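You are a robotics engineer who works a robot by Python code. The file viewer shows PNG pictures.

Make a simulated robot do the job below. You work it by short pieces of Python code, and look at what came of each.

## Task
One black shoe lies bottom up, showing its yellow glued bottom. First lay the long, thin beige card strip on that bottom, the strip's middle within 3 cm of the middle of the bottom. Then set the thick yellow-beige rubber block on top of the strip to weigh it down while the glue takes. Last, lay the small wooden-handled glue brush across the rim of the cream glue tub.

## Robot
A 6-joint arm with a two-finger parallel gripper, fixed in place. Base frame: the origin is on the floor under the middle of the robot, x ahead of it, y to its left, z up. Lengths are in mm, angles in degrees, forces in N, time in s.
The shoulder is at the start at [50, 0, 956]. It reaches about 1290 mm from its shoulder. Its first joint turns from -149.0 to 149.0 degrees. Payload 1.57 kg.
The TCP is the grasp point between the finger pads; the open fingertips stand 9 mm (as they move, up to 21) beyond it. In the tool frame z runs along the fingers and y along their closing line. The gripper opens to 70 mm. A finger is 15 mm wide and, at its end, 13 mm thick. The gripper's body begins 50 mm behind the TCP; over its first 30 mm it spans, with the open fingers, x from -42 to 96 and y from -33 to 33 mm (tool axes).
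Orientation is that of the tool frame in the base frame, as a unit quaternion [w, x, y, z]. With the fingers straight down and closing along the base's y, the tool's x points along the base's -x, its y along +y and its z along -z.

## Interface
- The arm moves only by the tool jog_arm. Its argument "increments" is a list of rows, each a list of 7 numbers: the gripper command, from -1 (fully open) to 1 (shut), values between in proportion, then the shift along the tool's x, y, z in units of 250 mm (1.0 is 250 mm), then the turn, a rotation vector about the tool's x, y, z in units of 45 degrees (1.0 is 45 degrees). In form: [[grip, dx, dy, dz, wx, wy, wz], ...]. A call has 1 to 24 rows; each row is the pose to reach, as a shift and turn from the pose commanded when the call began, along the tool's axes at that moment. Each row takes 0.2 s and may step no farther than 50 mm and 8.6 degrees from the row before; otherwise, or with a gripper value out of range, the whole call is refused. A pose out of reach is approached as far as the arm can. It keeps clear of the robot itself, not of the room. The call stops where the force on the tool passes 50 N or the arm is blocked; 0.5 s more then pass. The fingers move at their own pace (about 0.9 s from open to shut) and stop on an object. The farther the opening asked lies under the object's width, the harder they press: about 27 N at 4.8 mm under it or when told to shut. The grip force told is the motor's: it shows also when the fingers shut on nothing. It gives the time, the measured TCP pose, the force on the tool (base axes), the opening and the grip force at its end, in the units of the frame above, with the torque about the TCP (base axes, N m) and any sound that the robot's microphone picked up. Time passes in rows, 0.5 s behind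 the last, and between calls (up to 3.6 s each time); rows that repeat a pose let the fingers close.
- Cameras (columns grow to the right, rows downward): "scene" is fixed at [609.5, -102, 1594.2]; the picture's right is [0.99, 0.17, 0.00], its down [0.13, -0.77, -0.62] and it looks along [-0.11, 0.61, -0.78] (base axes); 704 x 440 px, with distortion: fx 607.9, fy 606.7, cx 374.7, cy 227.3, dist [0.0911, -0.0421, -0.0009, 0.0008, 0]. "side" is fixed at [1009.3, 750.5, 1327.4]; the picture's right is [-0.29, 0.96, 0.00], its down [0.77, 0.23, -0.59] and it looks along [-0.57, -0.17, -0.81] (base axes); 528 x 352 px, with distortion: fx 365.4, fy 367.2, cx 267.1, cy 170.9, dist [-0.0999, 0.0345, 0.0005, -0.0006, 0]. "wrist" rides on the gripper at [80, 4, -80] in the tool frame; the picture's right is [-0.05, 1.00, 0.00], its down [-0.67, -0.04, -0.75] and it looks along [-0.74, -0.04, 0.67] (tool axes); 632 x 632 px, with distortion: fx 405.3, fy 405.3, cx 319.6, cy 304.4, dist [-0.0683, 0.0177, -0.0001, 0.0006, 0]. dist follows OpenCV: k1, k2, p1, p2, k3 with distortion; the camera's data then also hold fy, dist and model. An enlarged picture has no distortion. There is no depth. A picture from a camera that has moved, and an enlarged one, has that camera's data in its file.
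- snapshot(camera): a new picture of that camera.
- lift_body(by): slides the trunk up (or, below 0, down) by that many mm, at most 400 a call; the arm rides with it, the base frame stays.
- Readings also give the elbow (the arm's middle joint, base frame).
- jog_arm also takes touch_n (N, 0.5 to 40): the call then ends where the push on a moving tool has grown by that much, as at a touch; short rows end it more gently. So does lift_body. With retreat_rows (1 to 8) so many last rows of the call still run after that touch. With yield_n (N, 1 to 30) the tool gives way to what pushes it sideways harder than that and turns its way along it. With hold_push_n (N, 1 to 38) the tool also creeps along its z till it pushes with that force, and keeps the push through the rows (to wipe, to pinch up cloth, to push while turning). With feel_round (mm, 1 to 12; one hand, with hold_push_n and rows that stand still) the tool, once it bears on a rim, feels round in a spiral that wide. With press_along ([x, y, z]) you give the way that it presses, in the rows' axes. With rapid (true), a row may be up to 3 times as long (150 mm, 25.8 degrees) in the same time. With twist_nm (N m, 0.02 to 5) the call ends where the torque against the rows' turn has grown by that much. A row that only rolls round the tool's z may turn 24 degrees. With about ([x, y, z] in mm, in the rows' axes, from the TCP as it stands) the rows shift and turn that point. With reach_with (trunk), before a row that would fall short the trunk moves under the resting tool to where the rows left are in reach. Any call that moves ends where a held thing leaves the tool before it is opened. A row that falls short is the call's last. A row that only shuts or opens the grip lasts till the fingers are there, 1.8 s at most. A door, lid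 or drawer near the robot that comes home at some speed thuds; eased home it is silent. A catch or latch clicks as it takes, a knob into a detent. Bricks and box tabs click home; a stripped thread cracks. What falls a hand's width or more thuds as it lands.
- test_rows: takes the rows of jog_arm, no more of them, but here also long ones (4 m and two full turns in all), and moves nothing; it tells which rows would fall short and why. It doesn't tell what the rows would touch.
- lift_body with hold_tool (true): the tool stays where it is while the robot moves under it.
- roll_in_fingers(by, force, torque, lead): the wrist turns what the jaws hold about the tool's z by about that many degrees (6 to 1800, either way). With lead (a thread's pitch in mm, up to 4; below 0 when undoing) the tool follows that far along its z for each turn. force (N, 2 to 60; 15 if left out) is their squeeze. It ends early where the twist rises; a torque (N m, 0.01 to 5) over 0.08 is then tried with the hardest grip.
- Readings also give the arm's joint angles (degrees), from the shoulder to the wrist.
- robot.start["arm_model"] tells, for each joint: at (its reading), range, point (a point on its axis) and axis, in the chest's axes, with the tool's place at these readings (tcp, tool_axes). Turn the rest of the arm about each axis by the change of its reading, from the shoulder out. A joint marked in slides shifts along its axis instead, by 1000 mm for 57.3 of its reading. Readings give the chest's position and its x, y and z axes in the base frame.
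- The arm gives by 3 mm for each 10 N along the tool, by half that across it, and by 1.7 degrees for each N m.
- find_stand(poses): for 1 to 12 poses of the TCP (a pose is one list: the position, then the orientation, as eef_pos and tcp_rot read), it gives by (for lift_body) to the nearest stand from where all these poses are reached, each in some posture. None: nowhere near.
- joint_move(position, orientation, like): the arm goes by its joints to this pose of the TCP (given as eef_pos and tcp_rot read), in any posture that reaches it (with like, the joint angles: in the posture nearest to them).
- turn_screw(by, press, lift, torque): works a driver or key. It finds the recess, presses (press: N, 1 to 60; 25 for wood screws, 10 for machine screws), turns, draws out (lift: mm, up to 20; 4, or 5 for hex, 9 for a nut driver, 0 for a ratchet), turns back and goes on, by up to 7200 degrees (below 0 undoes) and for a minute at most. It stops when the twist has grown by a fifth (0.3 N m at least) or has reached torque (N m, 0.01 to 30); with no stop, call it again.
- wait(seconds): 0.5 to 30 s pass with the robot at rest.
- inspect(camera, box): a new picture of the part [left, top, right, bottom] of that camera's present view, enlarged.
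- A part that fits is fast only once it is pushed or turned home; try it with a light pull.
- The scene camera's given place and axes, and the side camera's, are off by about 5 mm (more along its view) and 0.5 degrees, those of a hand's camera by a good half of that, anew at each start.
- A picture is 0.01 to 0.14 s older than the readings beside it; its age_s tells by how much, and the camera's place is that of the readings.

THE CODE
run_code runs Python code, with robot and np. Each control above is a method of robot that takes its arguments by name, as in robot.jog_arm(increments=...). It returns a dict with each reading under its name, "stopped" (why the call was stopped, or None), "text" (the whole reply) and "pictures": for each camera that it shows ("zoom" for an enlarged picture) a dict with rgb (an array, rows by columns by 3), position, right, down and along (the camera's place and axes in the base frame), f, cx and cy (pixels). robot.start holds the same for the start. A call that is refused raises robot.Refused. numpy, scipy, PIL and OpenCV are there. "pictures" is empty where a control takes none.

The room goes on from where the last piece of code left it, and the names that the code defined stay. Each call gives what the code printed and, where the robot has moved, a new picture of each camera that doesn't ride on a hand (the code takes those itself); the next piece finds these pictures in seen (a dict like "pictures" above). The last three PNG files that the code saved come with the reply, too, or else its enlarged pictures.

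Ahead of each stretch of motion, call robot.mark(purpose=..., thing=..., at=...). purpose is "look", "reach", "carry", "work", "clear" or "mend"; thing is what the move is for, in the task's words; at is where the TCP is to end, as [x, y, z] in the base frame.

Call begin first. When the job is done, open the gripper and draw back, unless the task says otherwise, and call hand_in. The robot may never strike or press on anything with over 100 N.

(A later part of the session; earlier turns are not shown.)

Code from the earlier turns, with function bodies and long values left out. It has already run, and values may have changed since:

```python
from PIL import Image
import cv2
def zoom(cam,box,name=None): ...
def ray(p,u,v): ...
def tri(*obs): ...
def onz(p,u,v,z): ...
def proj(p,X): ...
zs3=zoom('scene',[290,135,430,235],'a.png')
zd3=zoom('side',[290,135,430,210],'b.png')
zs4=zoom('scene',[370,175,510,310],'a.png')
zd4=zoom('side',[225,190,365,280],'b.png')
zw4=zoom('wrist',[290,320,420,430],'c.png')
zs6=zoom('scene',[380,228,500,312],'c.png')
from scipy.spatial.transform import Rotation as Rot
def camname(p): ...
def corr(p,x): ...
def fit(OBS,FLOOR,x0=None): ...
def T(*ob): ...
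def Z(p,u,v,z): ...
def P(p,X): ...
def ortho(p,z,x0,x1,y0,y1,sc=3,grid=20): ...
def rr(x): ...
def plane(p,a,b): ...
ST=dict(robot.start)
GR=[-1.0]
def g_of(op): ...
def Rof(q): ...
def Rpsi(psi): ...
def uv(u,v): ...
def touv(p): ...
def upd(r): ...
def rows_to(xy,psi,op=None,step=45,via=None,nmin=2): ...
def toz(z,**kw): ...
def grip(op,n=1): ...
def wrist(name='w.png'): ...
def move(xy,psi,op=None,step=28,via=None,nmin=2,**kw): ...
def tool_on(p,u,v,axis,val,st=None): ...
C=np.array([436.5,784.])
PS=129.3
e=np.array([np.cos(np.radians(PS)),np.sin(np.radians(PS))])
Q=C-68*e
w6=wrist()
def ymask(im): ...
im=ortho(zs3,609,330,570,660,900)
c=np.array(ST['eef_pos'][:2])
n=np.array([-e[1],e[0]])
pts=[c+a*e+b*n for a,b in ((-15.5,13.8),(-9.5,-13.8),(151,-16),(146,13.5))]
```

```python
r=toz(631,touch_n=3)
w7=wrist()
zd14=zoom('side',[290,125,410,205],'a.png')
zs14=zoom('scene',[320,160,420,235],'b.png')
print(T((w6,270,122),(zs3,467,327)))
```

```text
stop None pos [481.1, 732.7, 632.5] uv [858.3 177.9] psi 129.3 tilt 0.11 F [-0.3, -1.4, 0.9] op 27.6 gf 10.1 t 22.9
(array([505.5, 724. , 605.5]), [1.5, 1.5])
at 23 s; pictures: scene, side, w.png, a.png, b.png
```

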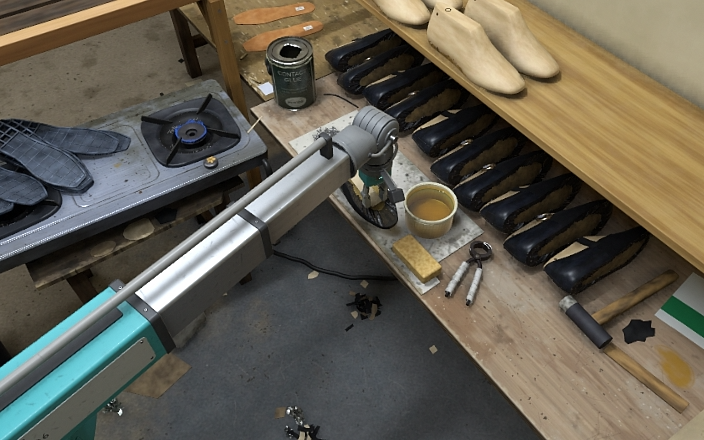

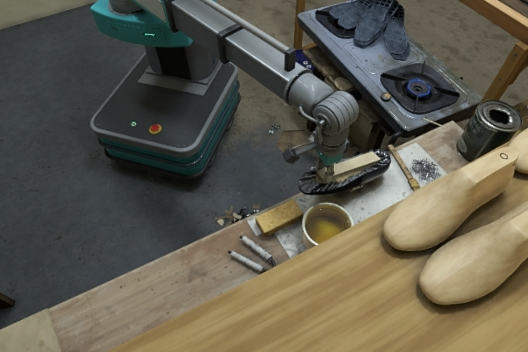

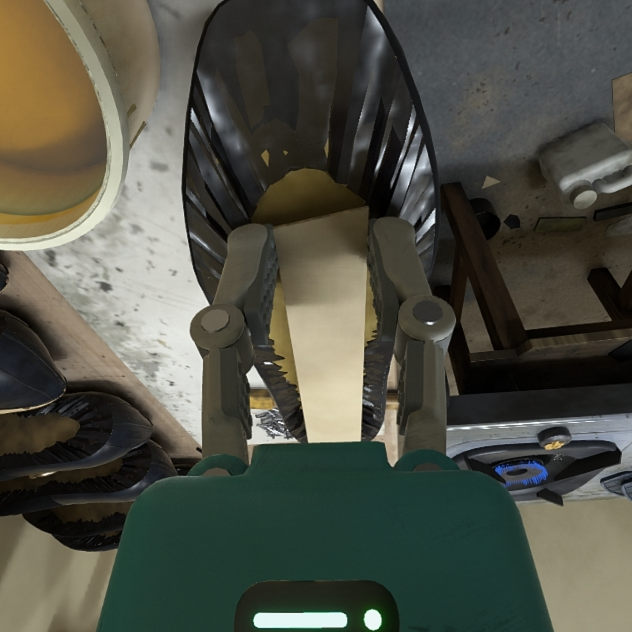

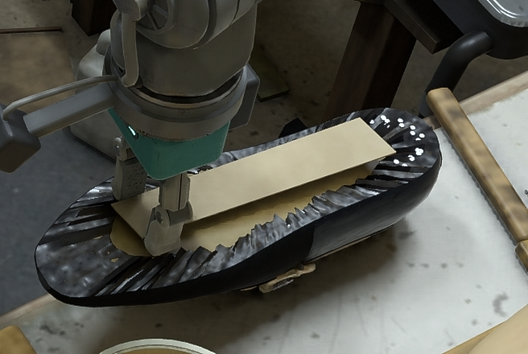

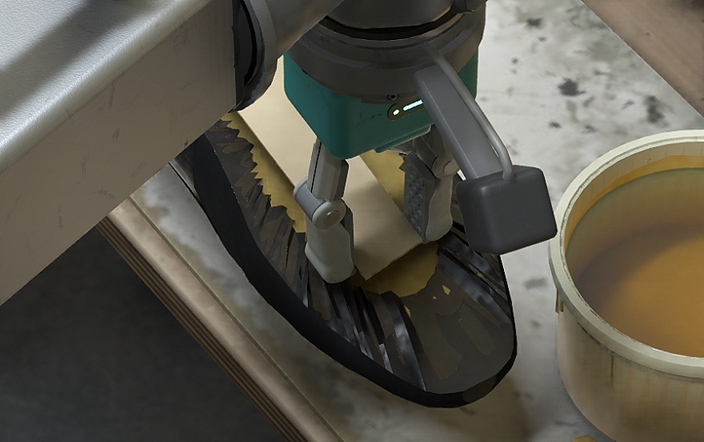

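```python
g=GR[0]
rows=[[g,0,0.9/250,0,0,2/45,0],[g,0,1.8/250,0,0,4/45,0],[g,0,1.8/250,0,0,4.2/45,0],[g_of(42),0,1.8/250,0,0,4.2/45,0]]
tt=robot.test_rows(increments=rows)['text'];print(tt)
if 'every row' in tt:
    r=upd(robot.jog_arm(increments=rows));GR[0]=g_of(42)
w8=wrist()
zd15=zoom('side',[290,125,410,205],'a.png')
zs15=zoom('scene',[320,160,420,235],'b.png')
```

```text
every row is in reach
stop None pos [479.1, 731.7, 633.1] uv [856.2 178.6] psi 129.3 tilt 4.11 F [-0.4, -0.4, 0.1] op 41.6 gf 0.0 t 24.1
at 24 s; pictures: scene, side, w.png, a.png, b.png
```

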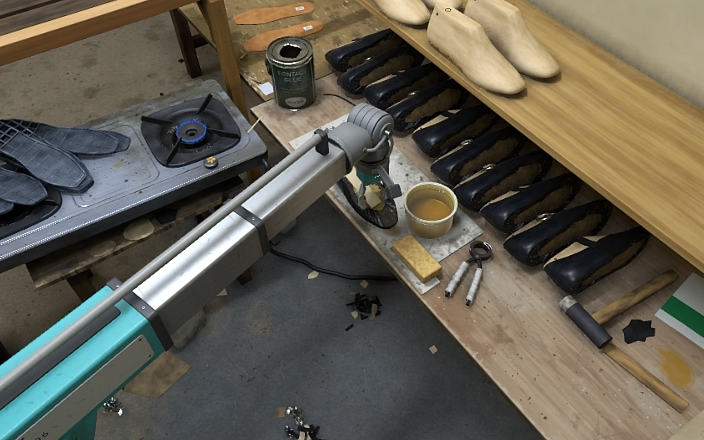

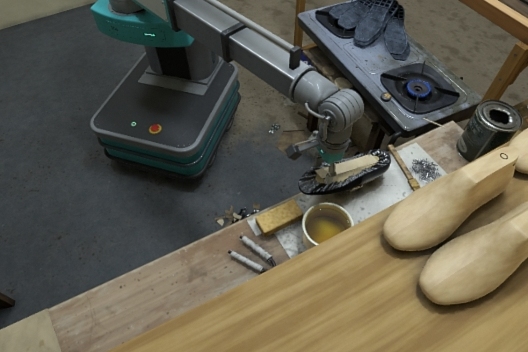

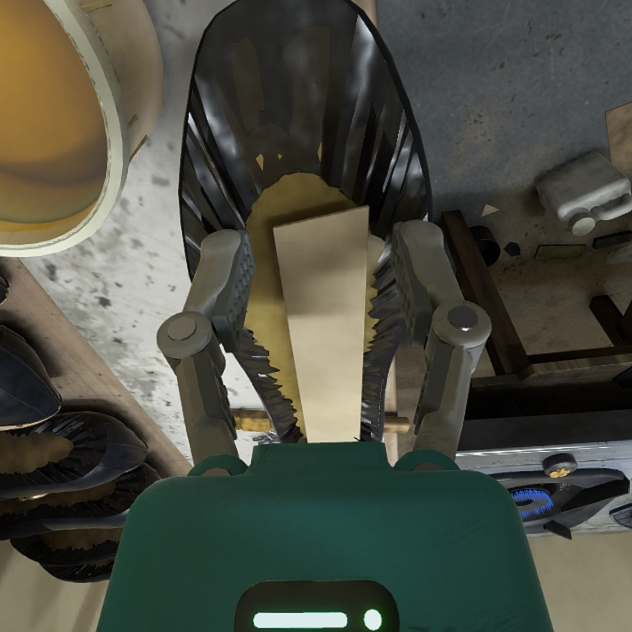

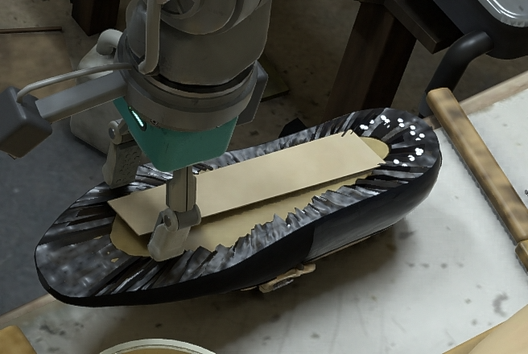

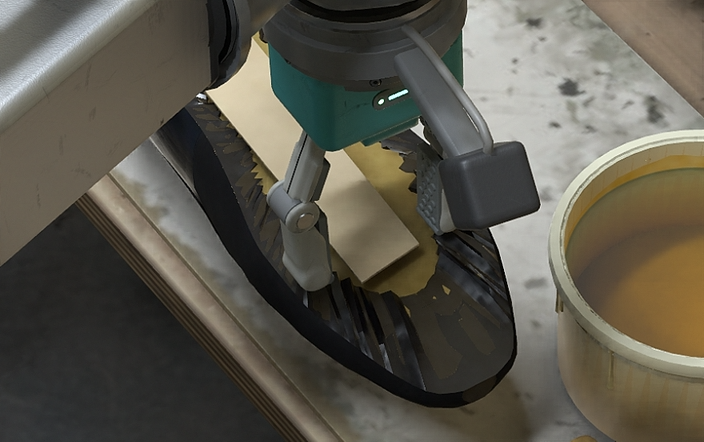

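```python
print(r['text'])
zw16=zoom('wrist',[190,140,450,400],'a.png')
zd16=zoom('side',[305,140,393,198],'b.png')
zs16=zoom('scene',[330,160,410,230],'c.png')
print(T((w8,273.5,228),(zd15,140,234),(zs15,418,244)),T((w8,368,208),(zd15,108,202),(zs15,363,281)))
print(T((w7,273.5,228),(zd14,144,235)),T((w7,368,208),(zd14,111,204),(zs14,366,279)))
```

```text
clock: 24.1
eef_pos: [479.1, 731.7, 633.1]
tcp_rot: [0.014, 0.903, -0.428, 0.033]
contact_force: [-0.4, -0.4, 0.1]
wrist_torque: [0.02, -0.02, 0.01]
opening: 41.6
gripper_force: 0.0
joint angles: [-60.5, 0.0, 10.6, 10.6, -3.9, -91.3, -68.9]
elbow: [421.6, 652.1, 817.0]
joints allow a turn about the tool's z of: [240.0, -100.0]
trunk travel left (down, up): [-313.0, 657.0]
chest position: [1.2, -0.0, 818.6]
chest axes: [[1.0, 0.0, 0.0], [0.0, 1.0, -0.0001], [0.0, 0.0001, 1.0]]
(array([494. , 731.8, 620.7]), [2.5, 0.9, 1.8]) (array([476.9, 711. , 620.3]), [2.0, 0.9, 1.3])
(array([496.1, 733.5, 623. ]), [1.4, 1.4]) (array([477.3, 712.7, 619.7]), [1.6, 0.8, 1.0])
at 24 s; pictures: a.png, b.png, c.png
```

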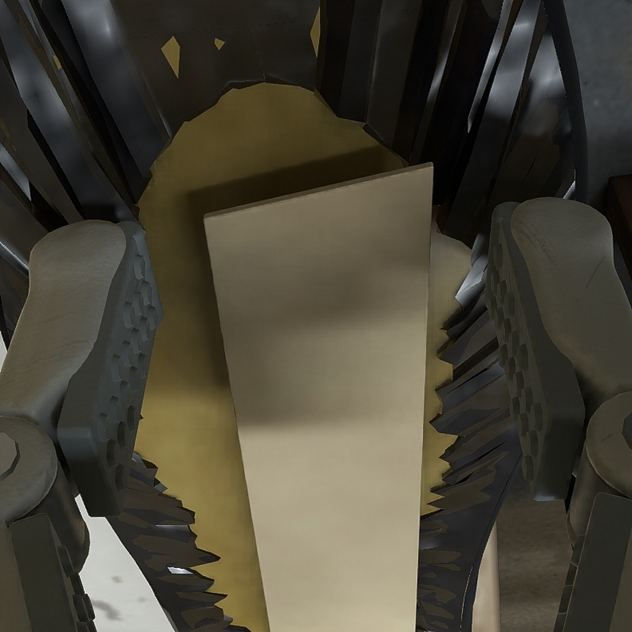

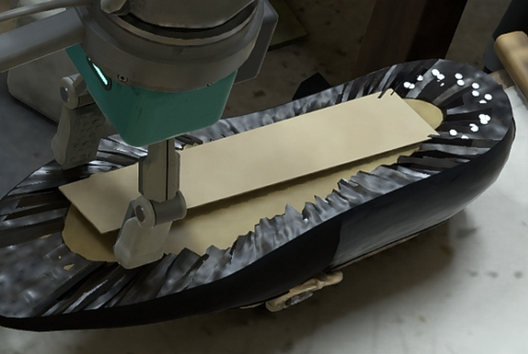

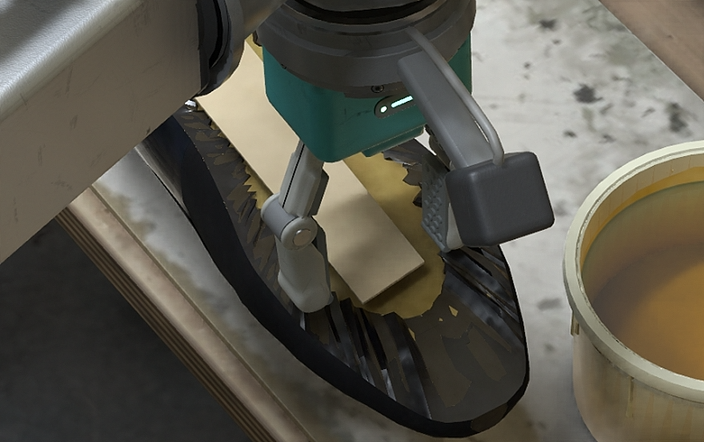

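```python
robot.mark(purpose='clear',thing='beige card strip',at=[479.0,732.0,650.0])
r=grip(70)
w9=wrist()
zd17=zoom('side',[305,140,393,198],'b.png')
zs17=zoom('scene',[330,160,410,230],'c.png')
```

```text
stop None pos [479.1, 731.7, 633.1] uv [856.2 178.6] psi 129.3 tilt 4.11 F [0.1, -0.1, 0.3] op 69.4 gf 0.0 t 25.1
at 25 s; pictures: scene, side, w.png, b.png, c.png
```

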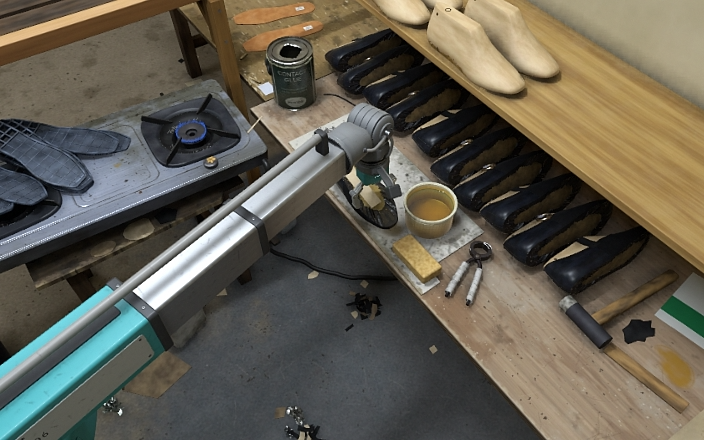

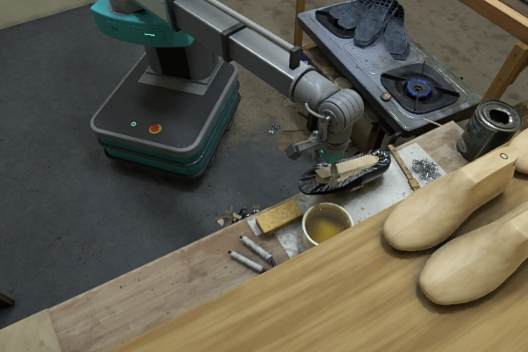

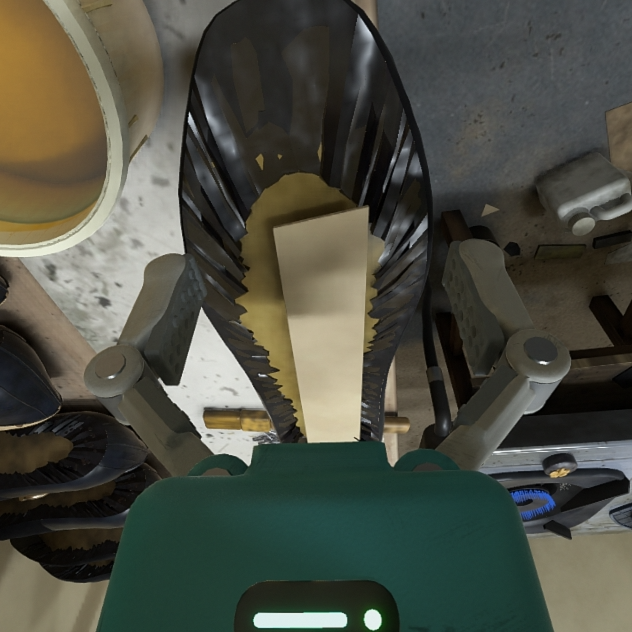

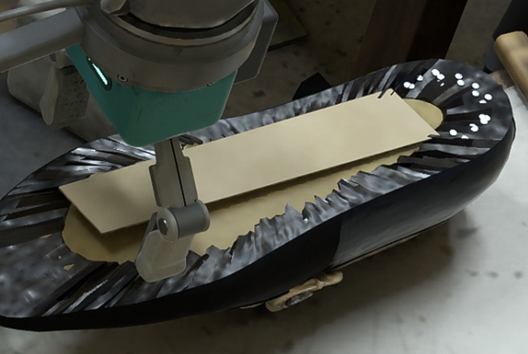

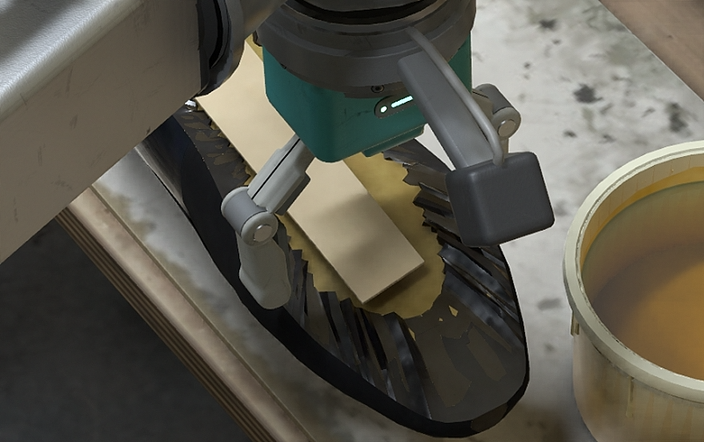

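```python
r=toz(645)
w10=wrist()
zd18=zoom('side',[305,140,393,198],'b.png')
zs18=zoom('scene',[330,160,410,230],'c.png')
```

```text
stop None pos [477.9, 732.1, 644.0] uv [855.6 179.7] psi 129.3 tilt 4.11 F [0.1, 0.1, -0.1] op 69.4 gf 0.0 t 25.9
at 26 s; pictures: scene, side, w.png, b.png, c.png
```

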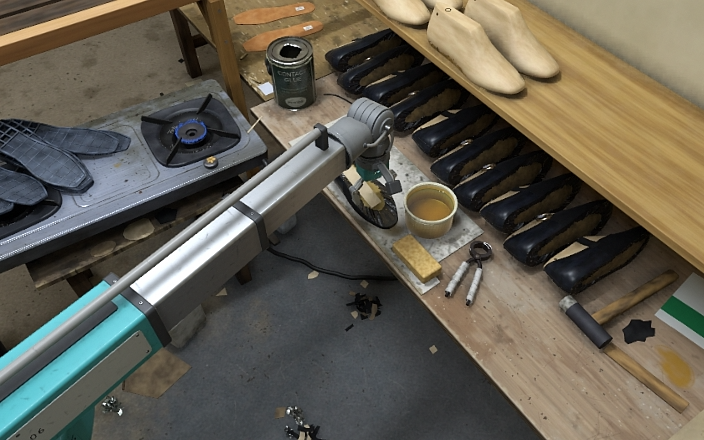

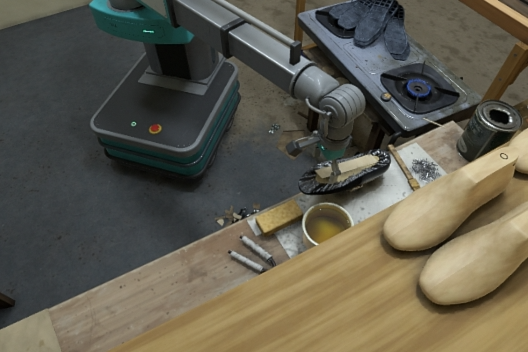

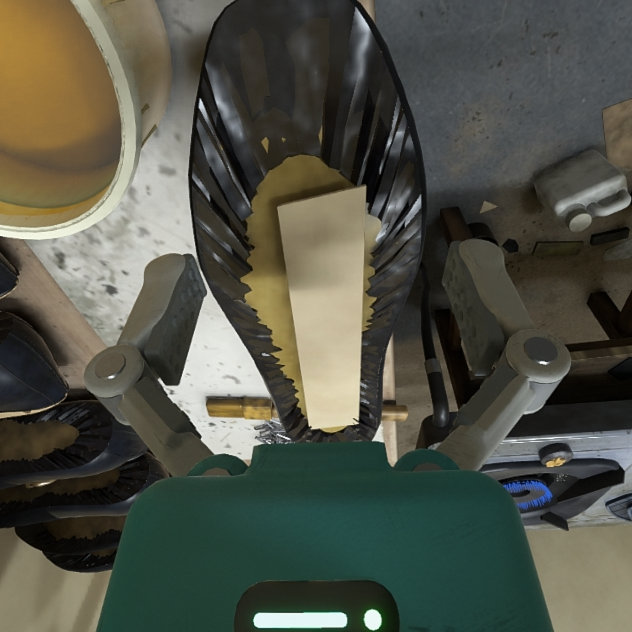

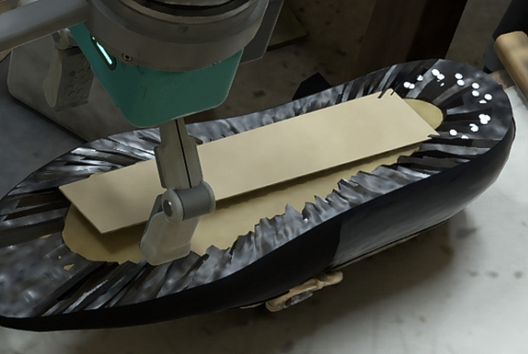

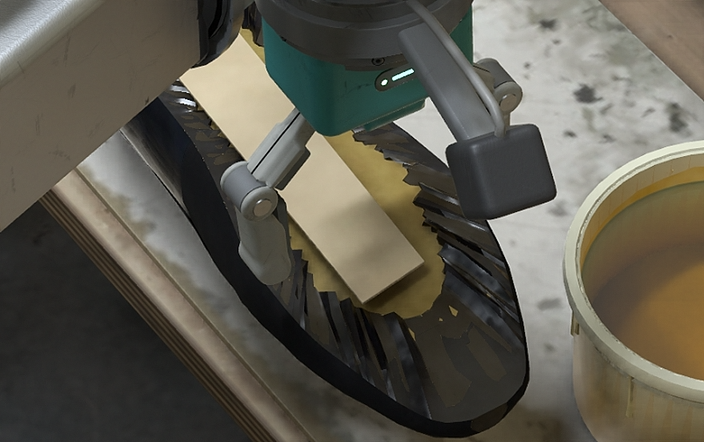

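```python
def rows_to(xy,psi,op=None,step=28,via=None,nmin=2,tilt=0):
    p0=np.array(ST['eef_pos'],float);R0=Rof(ST['tcp_rot'])
    if np.degrees(np.arccos(min(1,-R0[2,2])))<0.6:
        R0=Rpsi(np.degrees(np.arctan2(-R0[1,0],-R0[0,0])))
    R1=Rpsi(psi)@Rot.from_euler('y',tilt,degrees=True).as_matrix()
    w=np.degrees(Rot.from_matrix(R0.T@R1).as_rotvec())
    d=np.array([xy[0]-p0[0],xy[1]-p0[1],0])
    c=d/2 if via is None else np.array([via[0]-p0[0],via[1]-p0[1],0])
    L=np.linalg.norm(c)+np.linalg.norm(d-c)
    n=int(min(24,max(nmin,np.ceil(1.5*L/step),np.ceil(1.5*np.linalg.norm(w)/8.0))))
    g1=GR[0] if op is None else g_of(op)
    rows=[]
    for i in range(1,n+1):
        t=i/n;s=t*t*(3-2*t)
        q=2*s*(1-s)*c+s*s*d
        rows.append([g1]+list(R0.T@q/250)+list(w*s/45))
    return [[float(a) for a in r] for r in rows]
b=[T((zs6,104,80),(zd4,258,41),(zw4,386,186))[0],T((zs6,264,266),(zd4,113,108),(zw4,123,350))[0],T((zs6,362,204),(zd4,145,168),(zw4,243,404))[0]]
print(b,[touv(x) for x in b]);B=(b[0]+b[2])[:2]/2+np.array([0,-0.8]);print(B)
robot.mark(purpose='reach',thing='yellow-beige rubber block',at=[float(B[0]),float(B[1]),550.0])
move(B,135)
w11=wrist()
Image.fromarray(np.hstack([ortho(w11,553,510,660,580,720,4),ortho(zs4,553,510,660,580,720,4)])).save('a.png')
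zd19=zoom('side',[305,140,393,198],'b.png')
```

```text
[array([526.2, 674.5, 553.1]), array([602.1, 597.9, 552.6]), array([636.9, 631.9, 552.9])] [array([849.1, 104.8]), array([848.6,  -3. ]), array([897.2,  -3.5])]
[581.6 652.4]
stop None pos [581.9, 650.9, 642.7] uv [871.7  48.8] psi 134.8 tilt 0.32 F [-0.3, 0.3, 0.0] op 69.4 gf 0.1 t 28.0
at 28 s; pictures: scene, side, w.png, a.png, b.png
```

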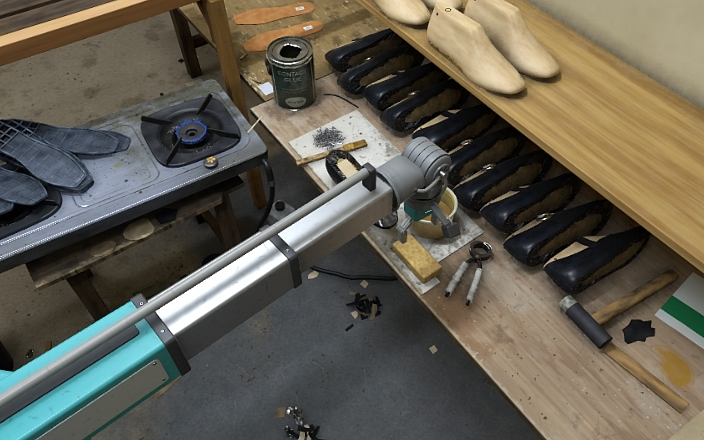

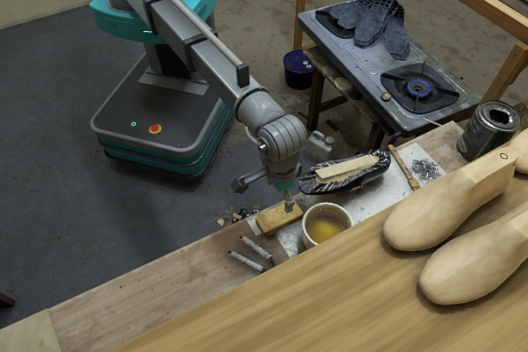

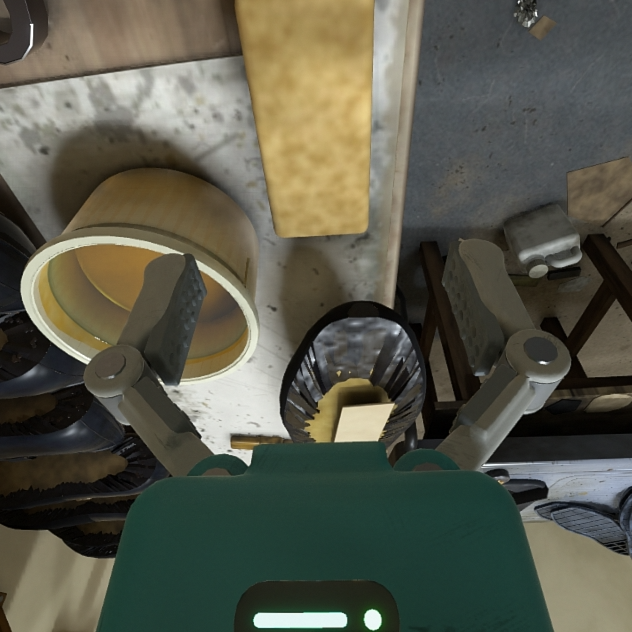

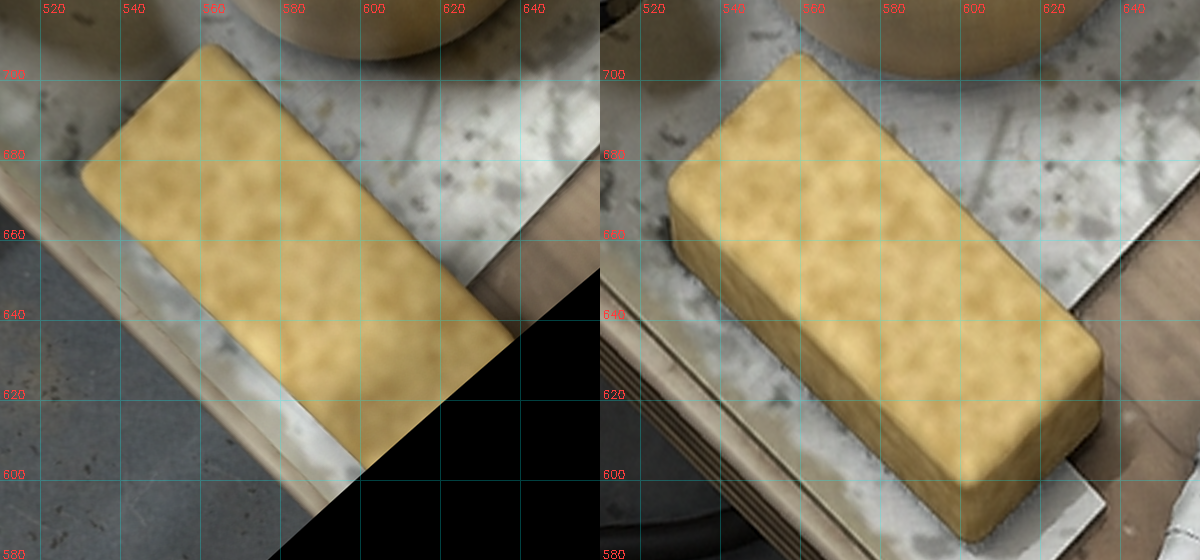

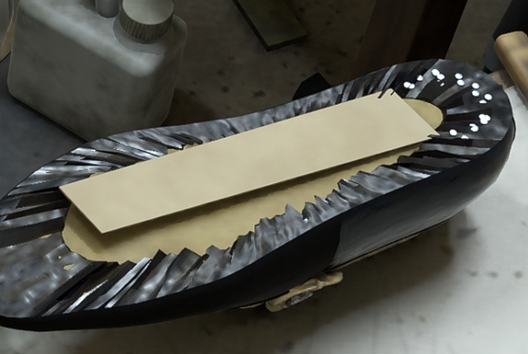

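```python
r=toz(549)
if r['stopped'] is None:
    rows=[[-1,0,-2.5/250,0,0,0,0],[g_of(42),0,-2.5/250,0,0,0,0]]
    r=upd(robot.jog_arm(increments=rows));GR[0]=g_of(42)
w12=wrist()
zd20=zoom('side',[220,140,360,250],'b.png')
```

```text
stop None pos [582.1, 650.0, 549.4] uv [871.2  48. ] psi 134.8 tilt 0.32 F [-0.3, -0.5, -0.3] op 69.4 gf 0.0 t 29.6
stop None pos [585.3, 654.5, 549.3] uv [876.7  48.9] psi 134.8 tilt 0.41 F [0.0, 0.8, -0.6] op 50.0 gf 26.5 t 30.9
at 31 s; pictures: scene, side, w.png, b.png
```

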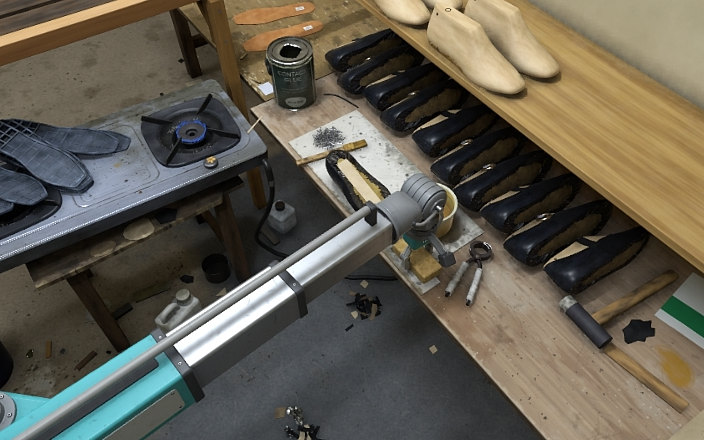

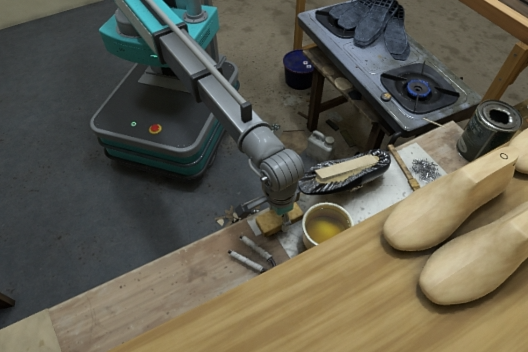

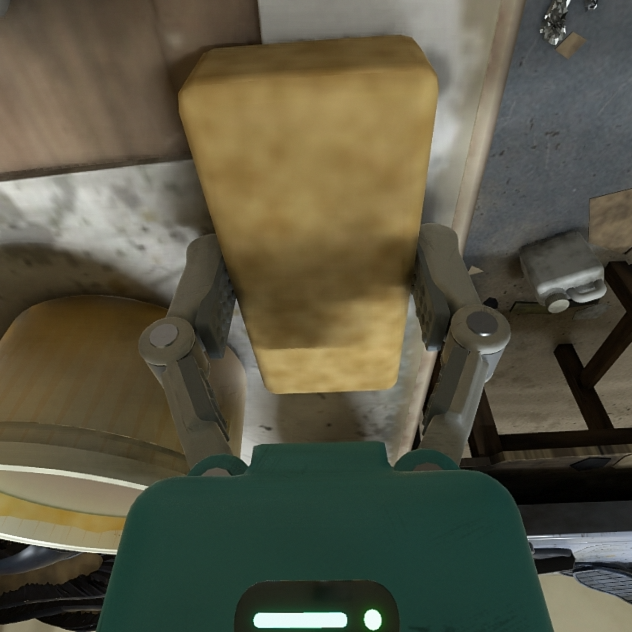

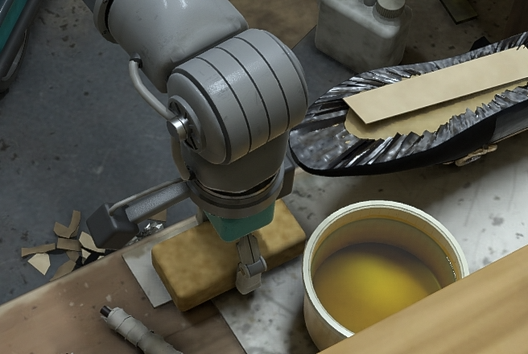

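```python
zs21=zoom('scene',[310,140,420,230]);zd21=zoom('side',[295,140,395,200])
Image.fromarray(np.hstack([ortho(zs21,614,340,540,670,890,3.5),ortho(zd21,614,340,540,670,890,3.5)])).save('a.png')
Image.fromarray(zs21['rgb']).save('b.png');Image.fromarray(zd21['rgb']).save('c.png')
for a in ((310,77),(330,392),(181,100),(437,85),(263,380),(399,375)): print(tool_on(w12,*a,2,-5))
print(tool_on(w12,305,41,2,21))
```

```text
[54.2  0.7 -5. ]
[-54.7  -0.1  -5. ]
[ 51.8 -23.3  -5. ]
[51.7 23.2 -5. ]
[-45.1 -23.7  -5. ]
[-44.2  24.6  -5. ]
[53.3 -1.  21. ]
at 31 s; pictures: a.png, b.png, c.png
```

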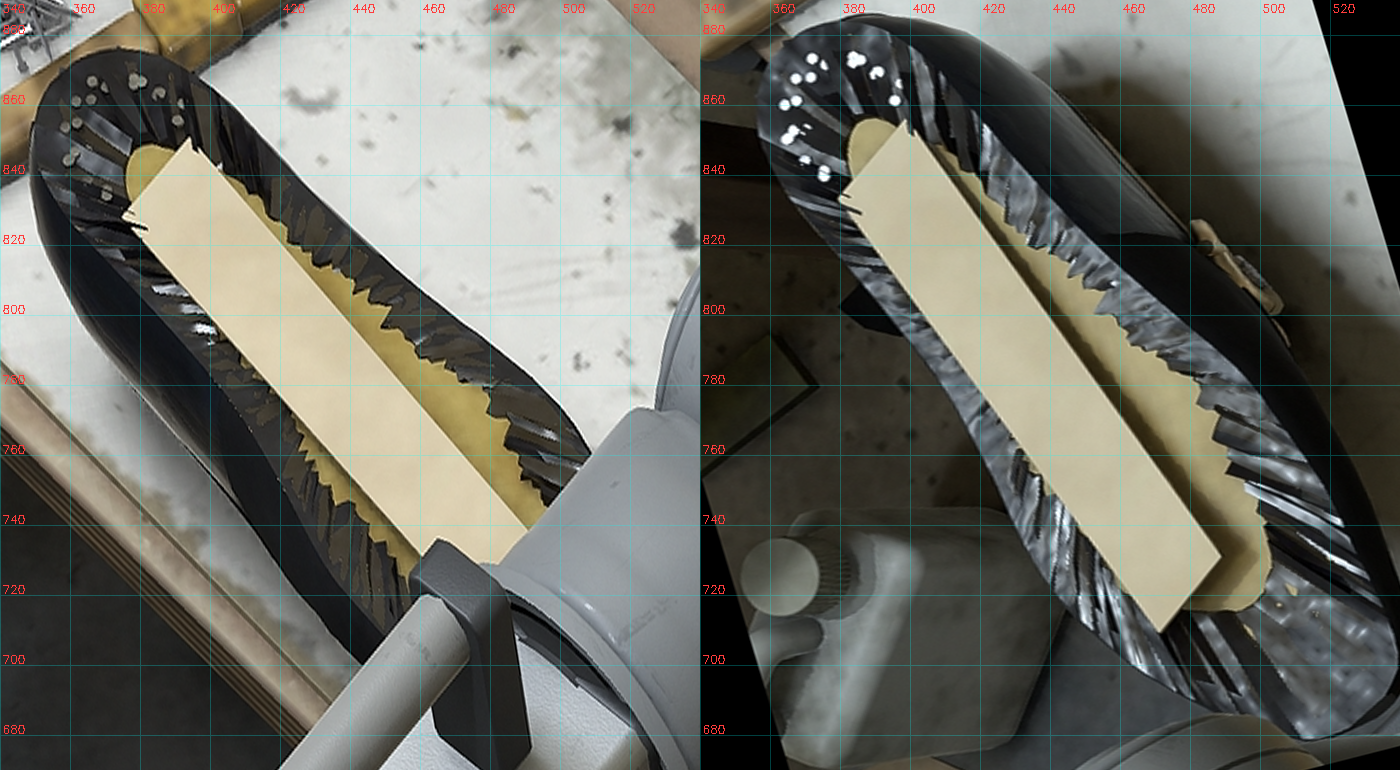

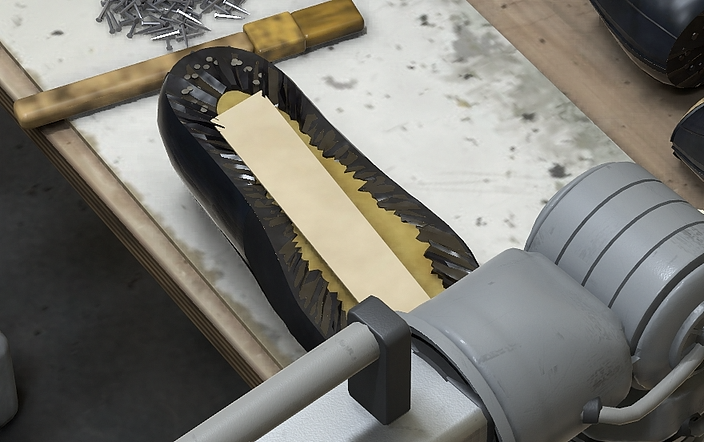

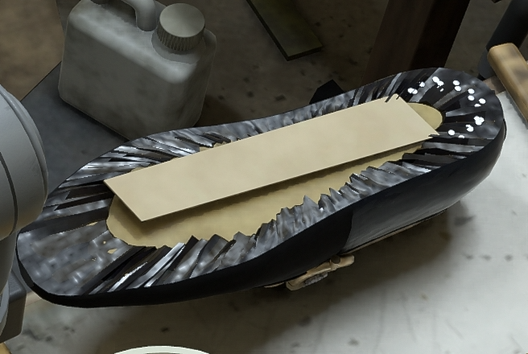

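```python
SC=np.array([434.3,784.5])
robot.mark(purpose='carry',thing='yellow-beige rubber block',at=[float(SC[0]),float(SC[1]),634.0])
r=toz(665)
assert r['stopped'] is None and r['opening']>45
r=move(SC,129.6,tilt=2.5) if False else None
rows=rows_to(SC,129.6,step=26,tilt=2.5)
r=upd(robot.jog_arm(increments=rows));print(r['text'])
w13=wrist()
zd22=zoom('side',[290,115,410,205],'a.png')
zs22=zoom('scene',[310,140,420,235],'b.png')
```

```text
stop None pos [585.8, 653.6, 665.6] uv [876.4  47.9] psi 134.8 tilt 0.41 F [0.1, 0.2, -1.5] op 50.0 gf 26.6 t 32.8
stop None pos [431.9, 784.1, 665.8] uv [859.8 249. ] psi 129.7 tilt 2.77 F [-0.4, 0.1, -1.3] op 50.0 gf 26.2 t 35.6
clock: 35.6
eef_pos: [431.9, 784.1, 665.8]
tcp_rot: [0.01, 0.905, -0.425, 0.022]
contact_force: [-0.4, 0.1, -1.3]
wrist_torque: [0.02, -0.01, -0.02]
opening: 50.0
gripper_force: 26.2
joint angles: [-64.5, 0.0, 11.3, 11.3, -2.4, -91.1, -65.1]
elbow: [382.5, 700.9, 850.2]
joints allow a turn about the tool's z of: [230.0, -100.0]
trunk travel left (down, up): [-347.0, 623.0]
chest position: [0.2, 0.3, 851.8]
chest axes: [[1.0, 0.0, -0.0001], [0.0, 1.0, -0.0002], [0.0001, 0.0002, 1.0]]
at 36 s; pictures: scene, side, w.png, a.png, b.png
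```

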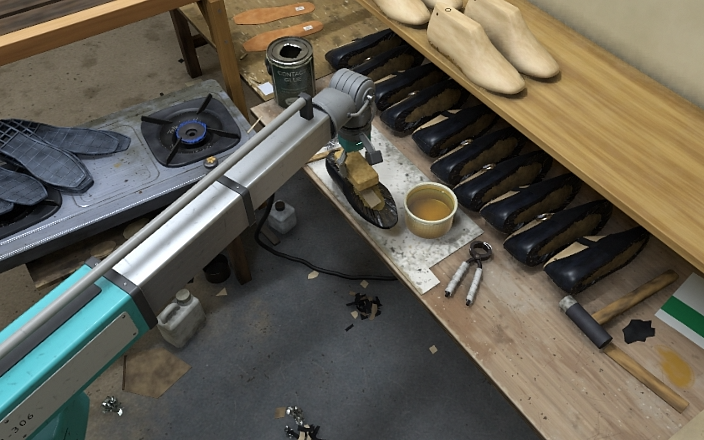

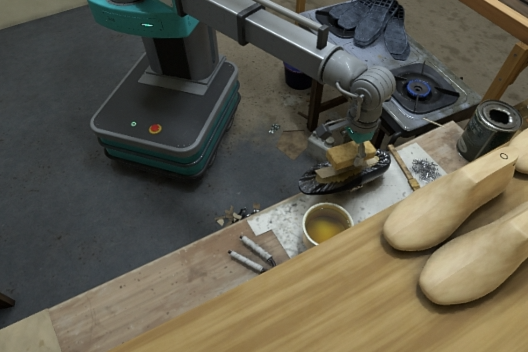

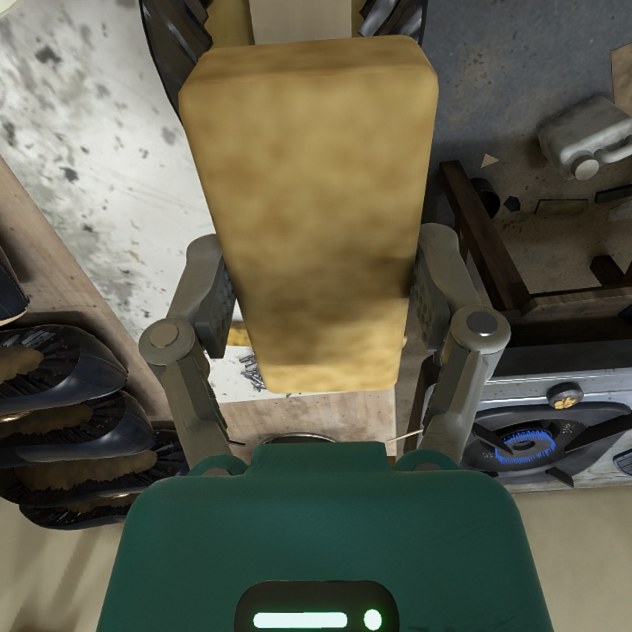

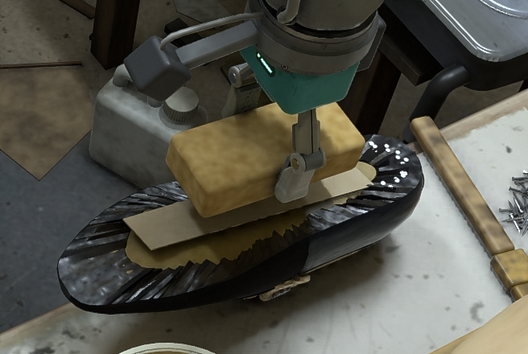

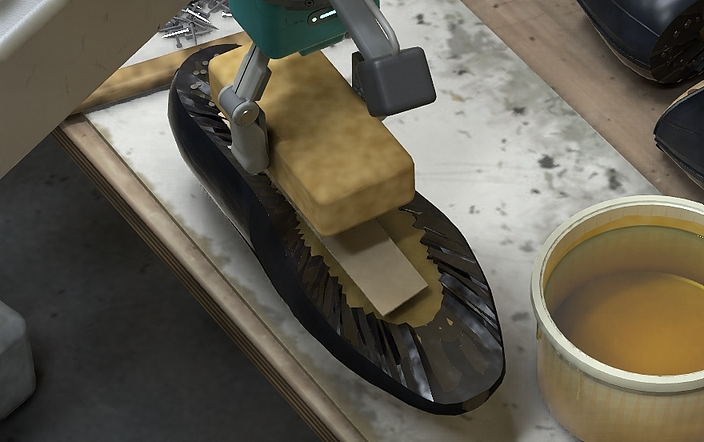

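```python
r=toz(635,touch_n=2.5);print(r['text'])
w14=wrist()
zd23=zoom('side',[295,130,395,200],'a.png')
zs23=zoom('scene',[310,140,420,235],'b.png')
```

```text
stop None pos [432.9, 784.8, 636.0] uv [861.  248.8] psi 129.7 tilt 2.77 F [-0.1, 0.6, -0.4] op 50.0 gf 26.4 t 38.2
clock: 38.2
eef_pos: [432.9, 784.8, 636.0]
tcp_rot: [0.01, 0.905, -0.425, 0.022]
contact_force: [-0.1, 0.6, -0.4]
wrist_torque: [0.02, 0.0, 0.0]
opening: 50.0
gripper_force: 26.4
joint angles: [-64.5, 0.0, 11.3, 11.3, -2.4, -91.1, -65.1]
elbow: [386.1, 699.9, 820.7]
trunk travel left (down, up): [-316.0, 654.0]
chest position: [0.1, 0.8, 821.5]
chest axes: [[1.0, 0.0, 0.0], [0.0, 1.0, -0.0001], [0.0, 0.0001, 1.0]]
at 38 s; pictures: scene, side, w.png, a.png, b.png
```

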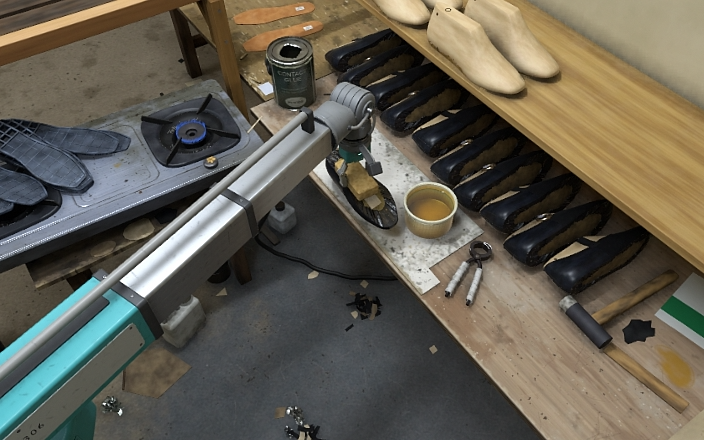

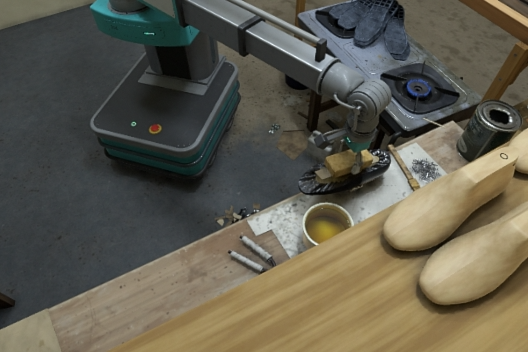

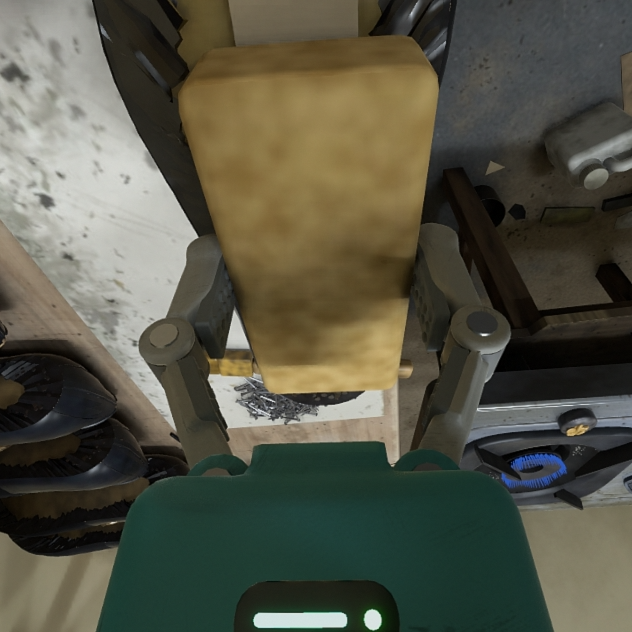

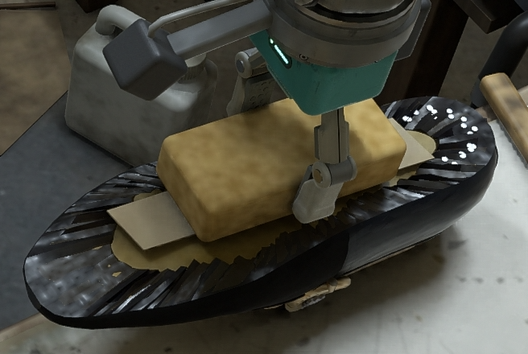

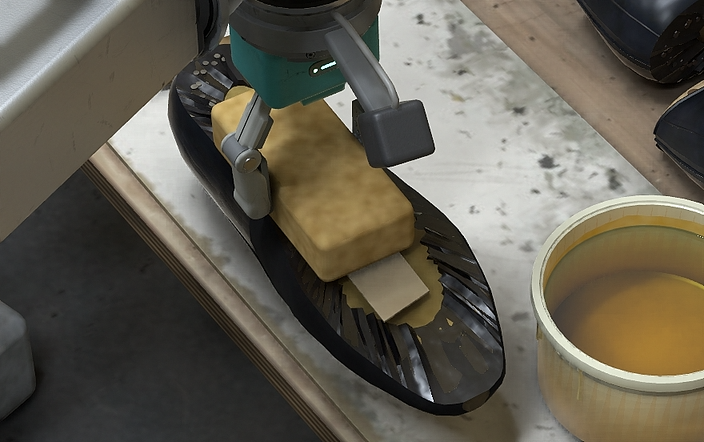

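```python
r=toz(632,touch_n=4);print(r['text'])
w15=wrist()
zd24=zoom('side',[295,130,395,200],'a.png')
zs24=zoom('scene',[310,140,420,235],'b.png')
```

```text
stop the force on the tool changed by as much as was asked; the commanded pose is now the measured one pos [432.1, 783.5, 633.3] uv [859.6 248.5] psi 129.7 tilt 2.77 F [0.7, -0.2, 3.8] op 50.0 gf 25.9 t 39.2
clock: 39.2
eef_pos: [432.1, 783.5, 633.3]
tcp_rot: [0.01, 0.905, -0.425, 0.022]
contact_force: [0.7, -0.2, 3.8]
wrist_torque: [0.0, -0.02, -0.02]
opening: 50.0
gripper_force: 25.9
joint angles: [-64.5, 0.0, 11.3, 11.3, -2.5, -91.1, -65.1]
elbow: [383.8, 700.9, 819.9]
trunk travel left (down, up): [-315.0, 655.0]
chest position: [-0.8, -0.5, 819.3]
chest axes: [[1.0, 0.0, 0.0001], [0.0, 1.0, 0.0002], [-0.0001, -0.0002, 1.0]]
stopped: the force on the tool changed by as much as was asked; the commanded pose is now the measured one
at 39 s; pictures: scene, side, w.png, a.png, b.png
```

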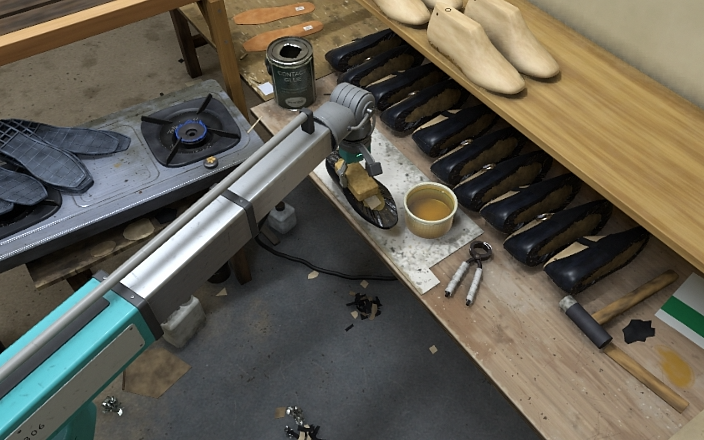

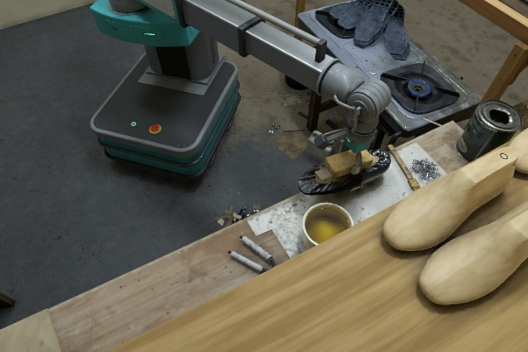

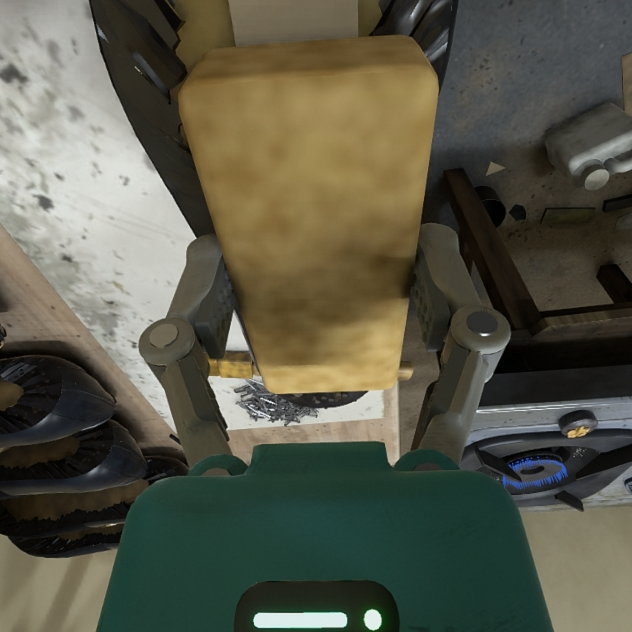

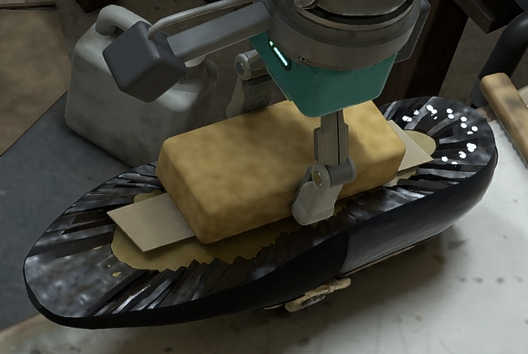

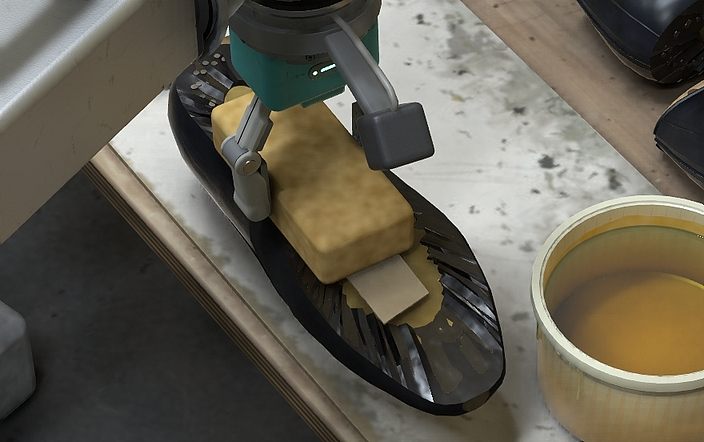

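```python
robot.mark(purpose='clear',thing='yellow-beige rubber block',at=[432.0,784.0,672.0])
r=grip(70)
zd25=zoom('side',[295,130,395,200])
r=toz(672)
w16=wrist()
zd26=zoom('side',[295,130,395,200],'a.png')
zs26=zoom('scene',[310,140,420,235],'b.png')
```

```text
stop None pos [432.1, 783.6, 633.0] uv [859.6 248.5] psi 129.7 tilt 2.77 F [0.8, -0.8, -1.0] op 70.0 gf 0.0 t 40.4
stop None pos [433.0, 785.2, 673.2] uv [861.4 249. ] psi 129.7 tilt 2.77 F [0.2, 0.7, 0.1] op 70.0 gf 0.1 t 41.5
at 41 s; pictures: scene, side, w.png, a.png, b.png
```

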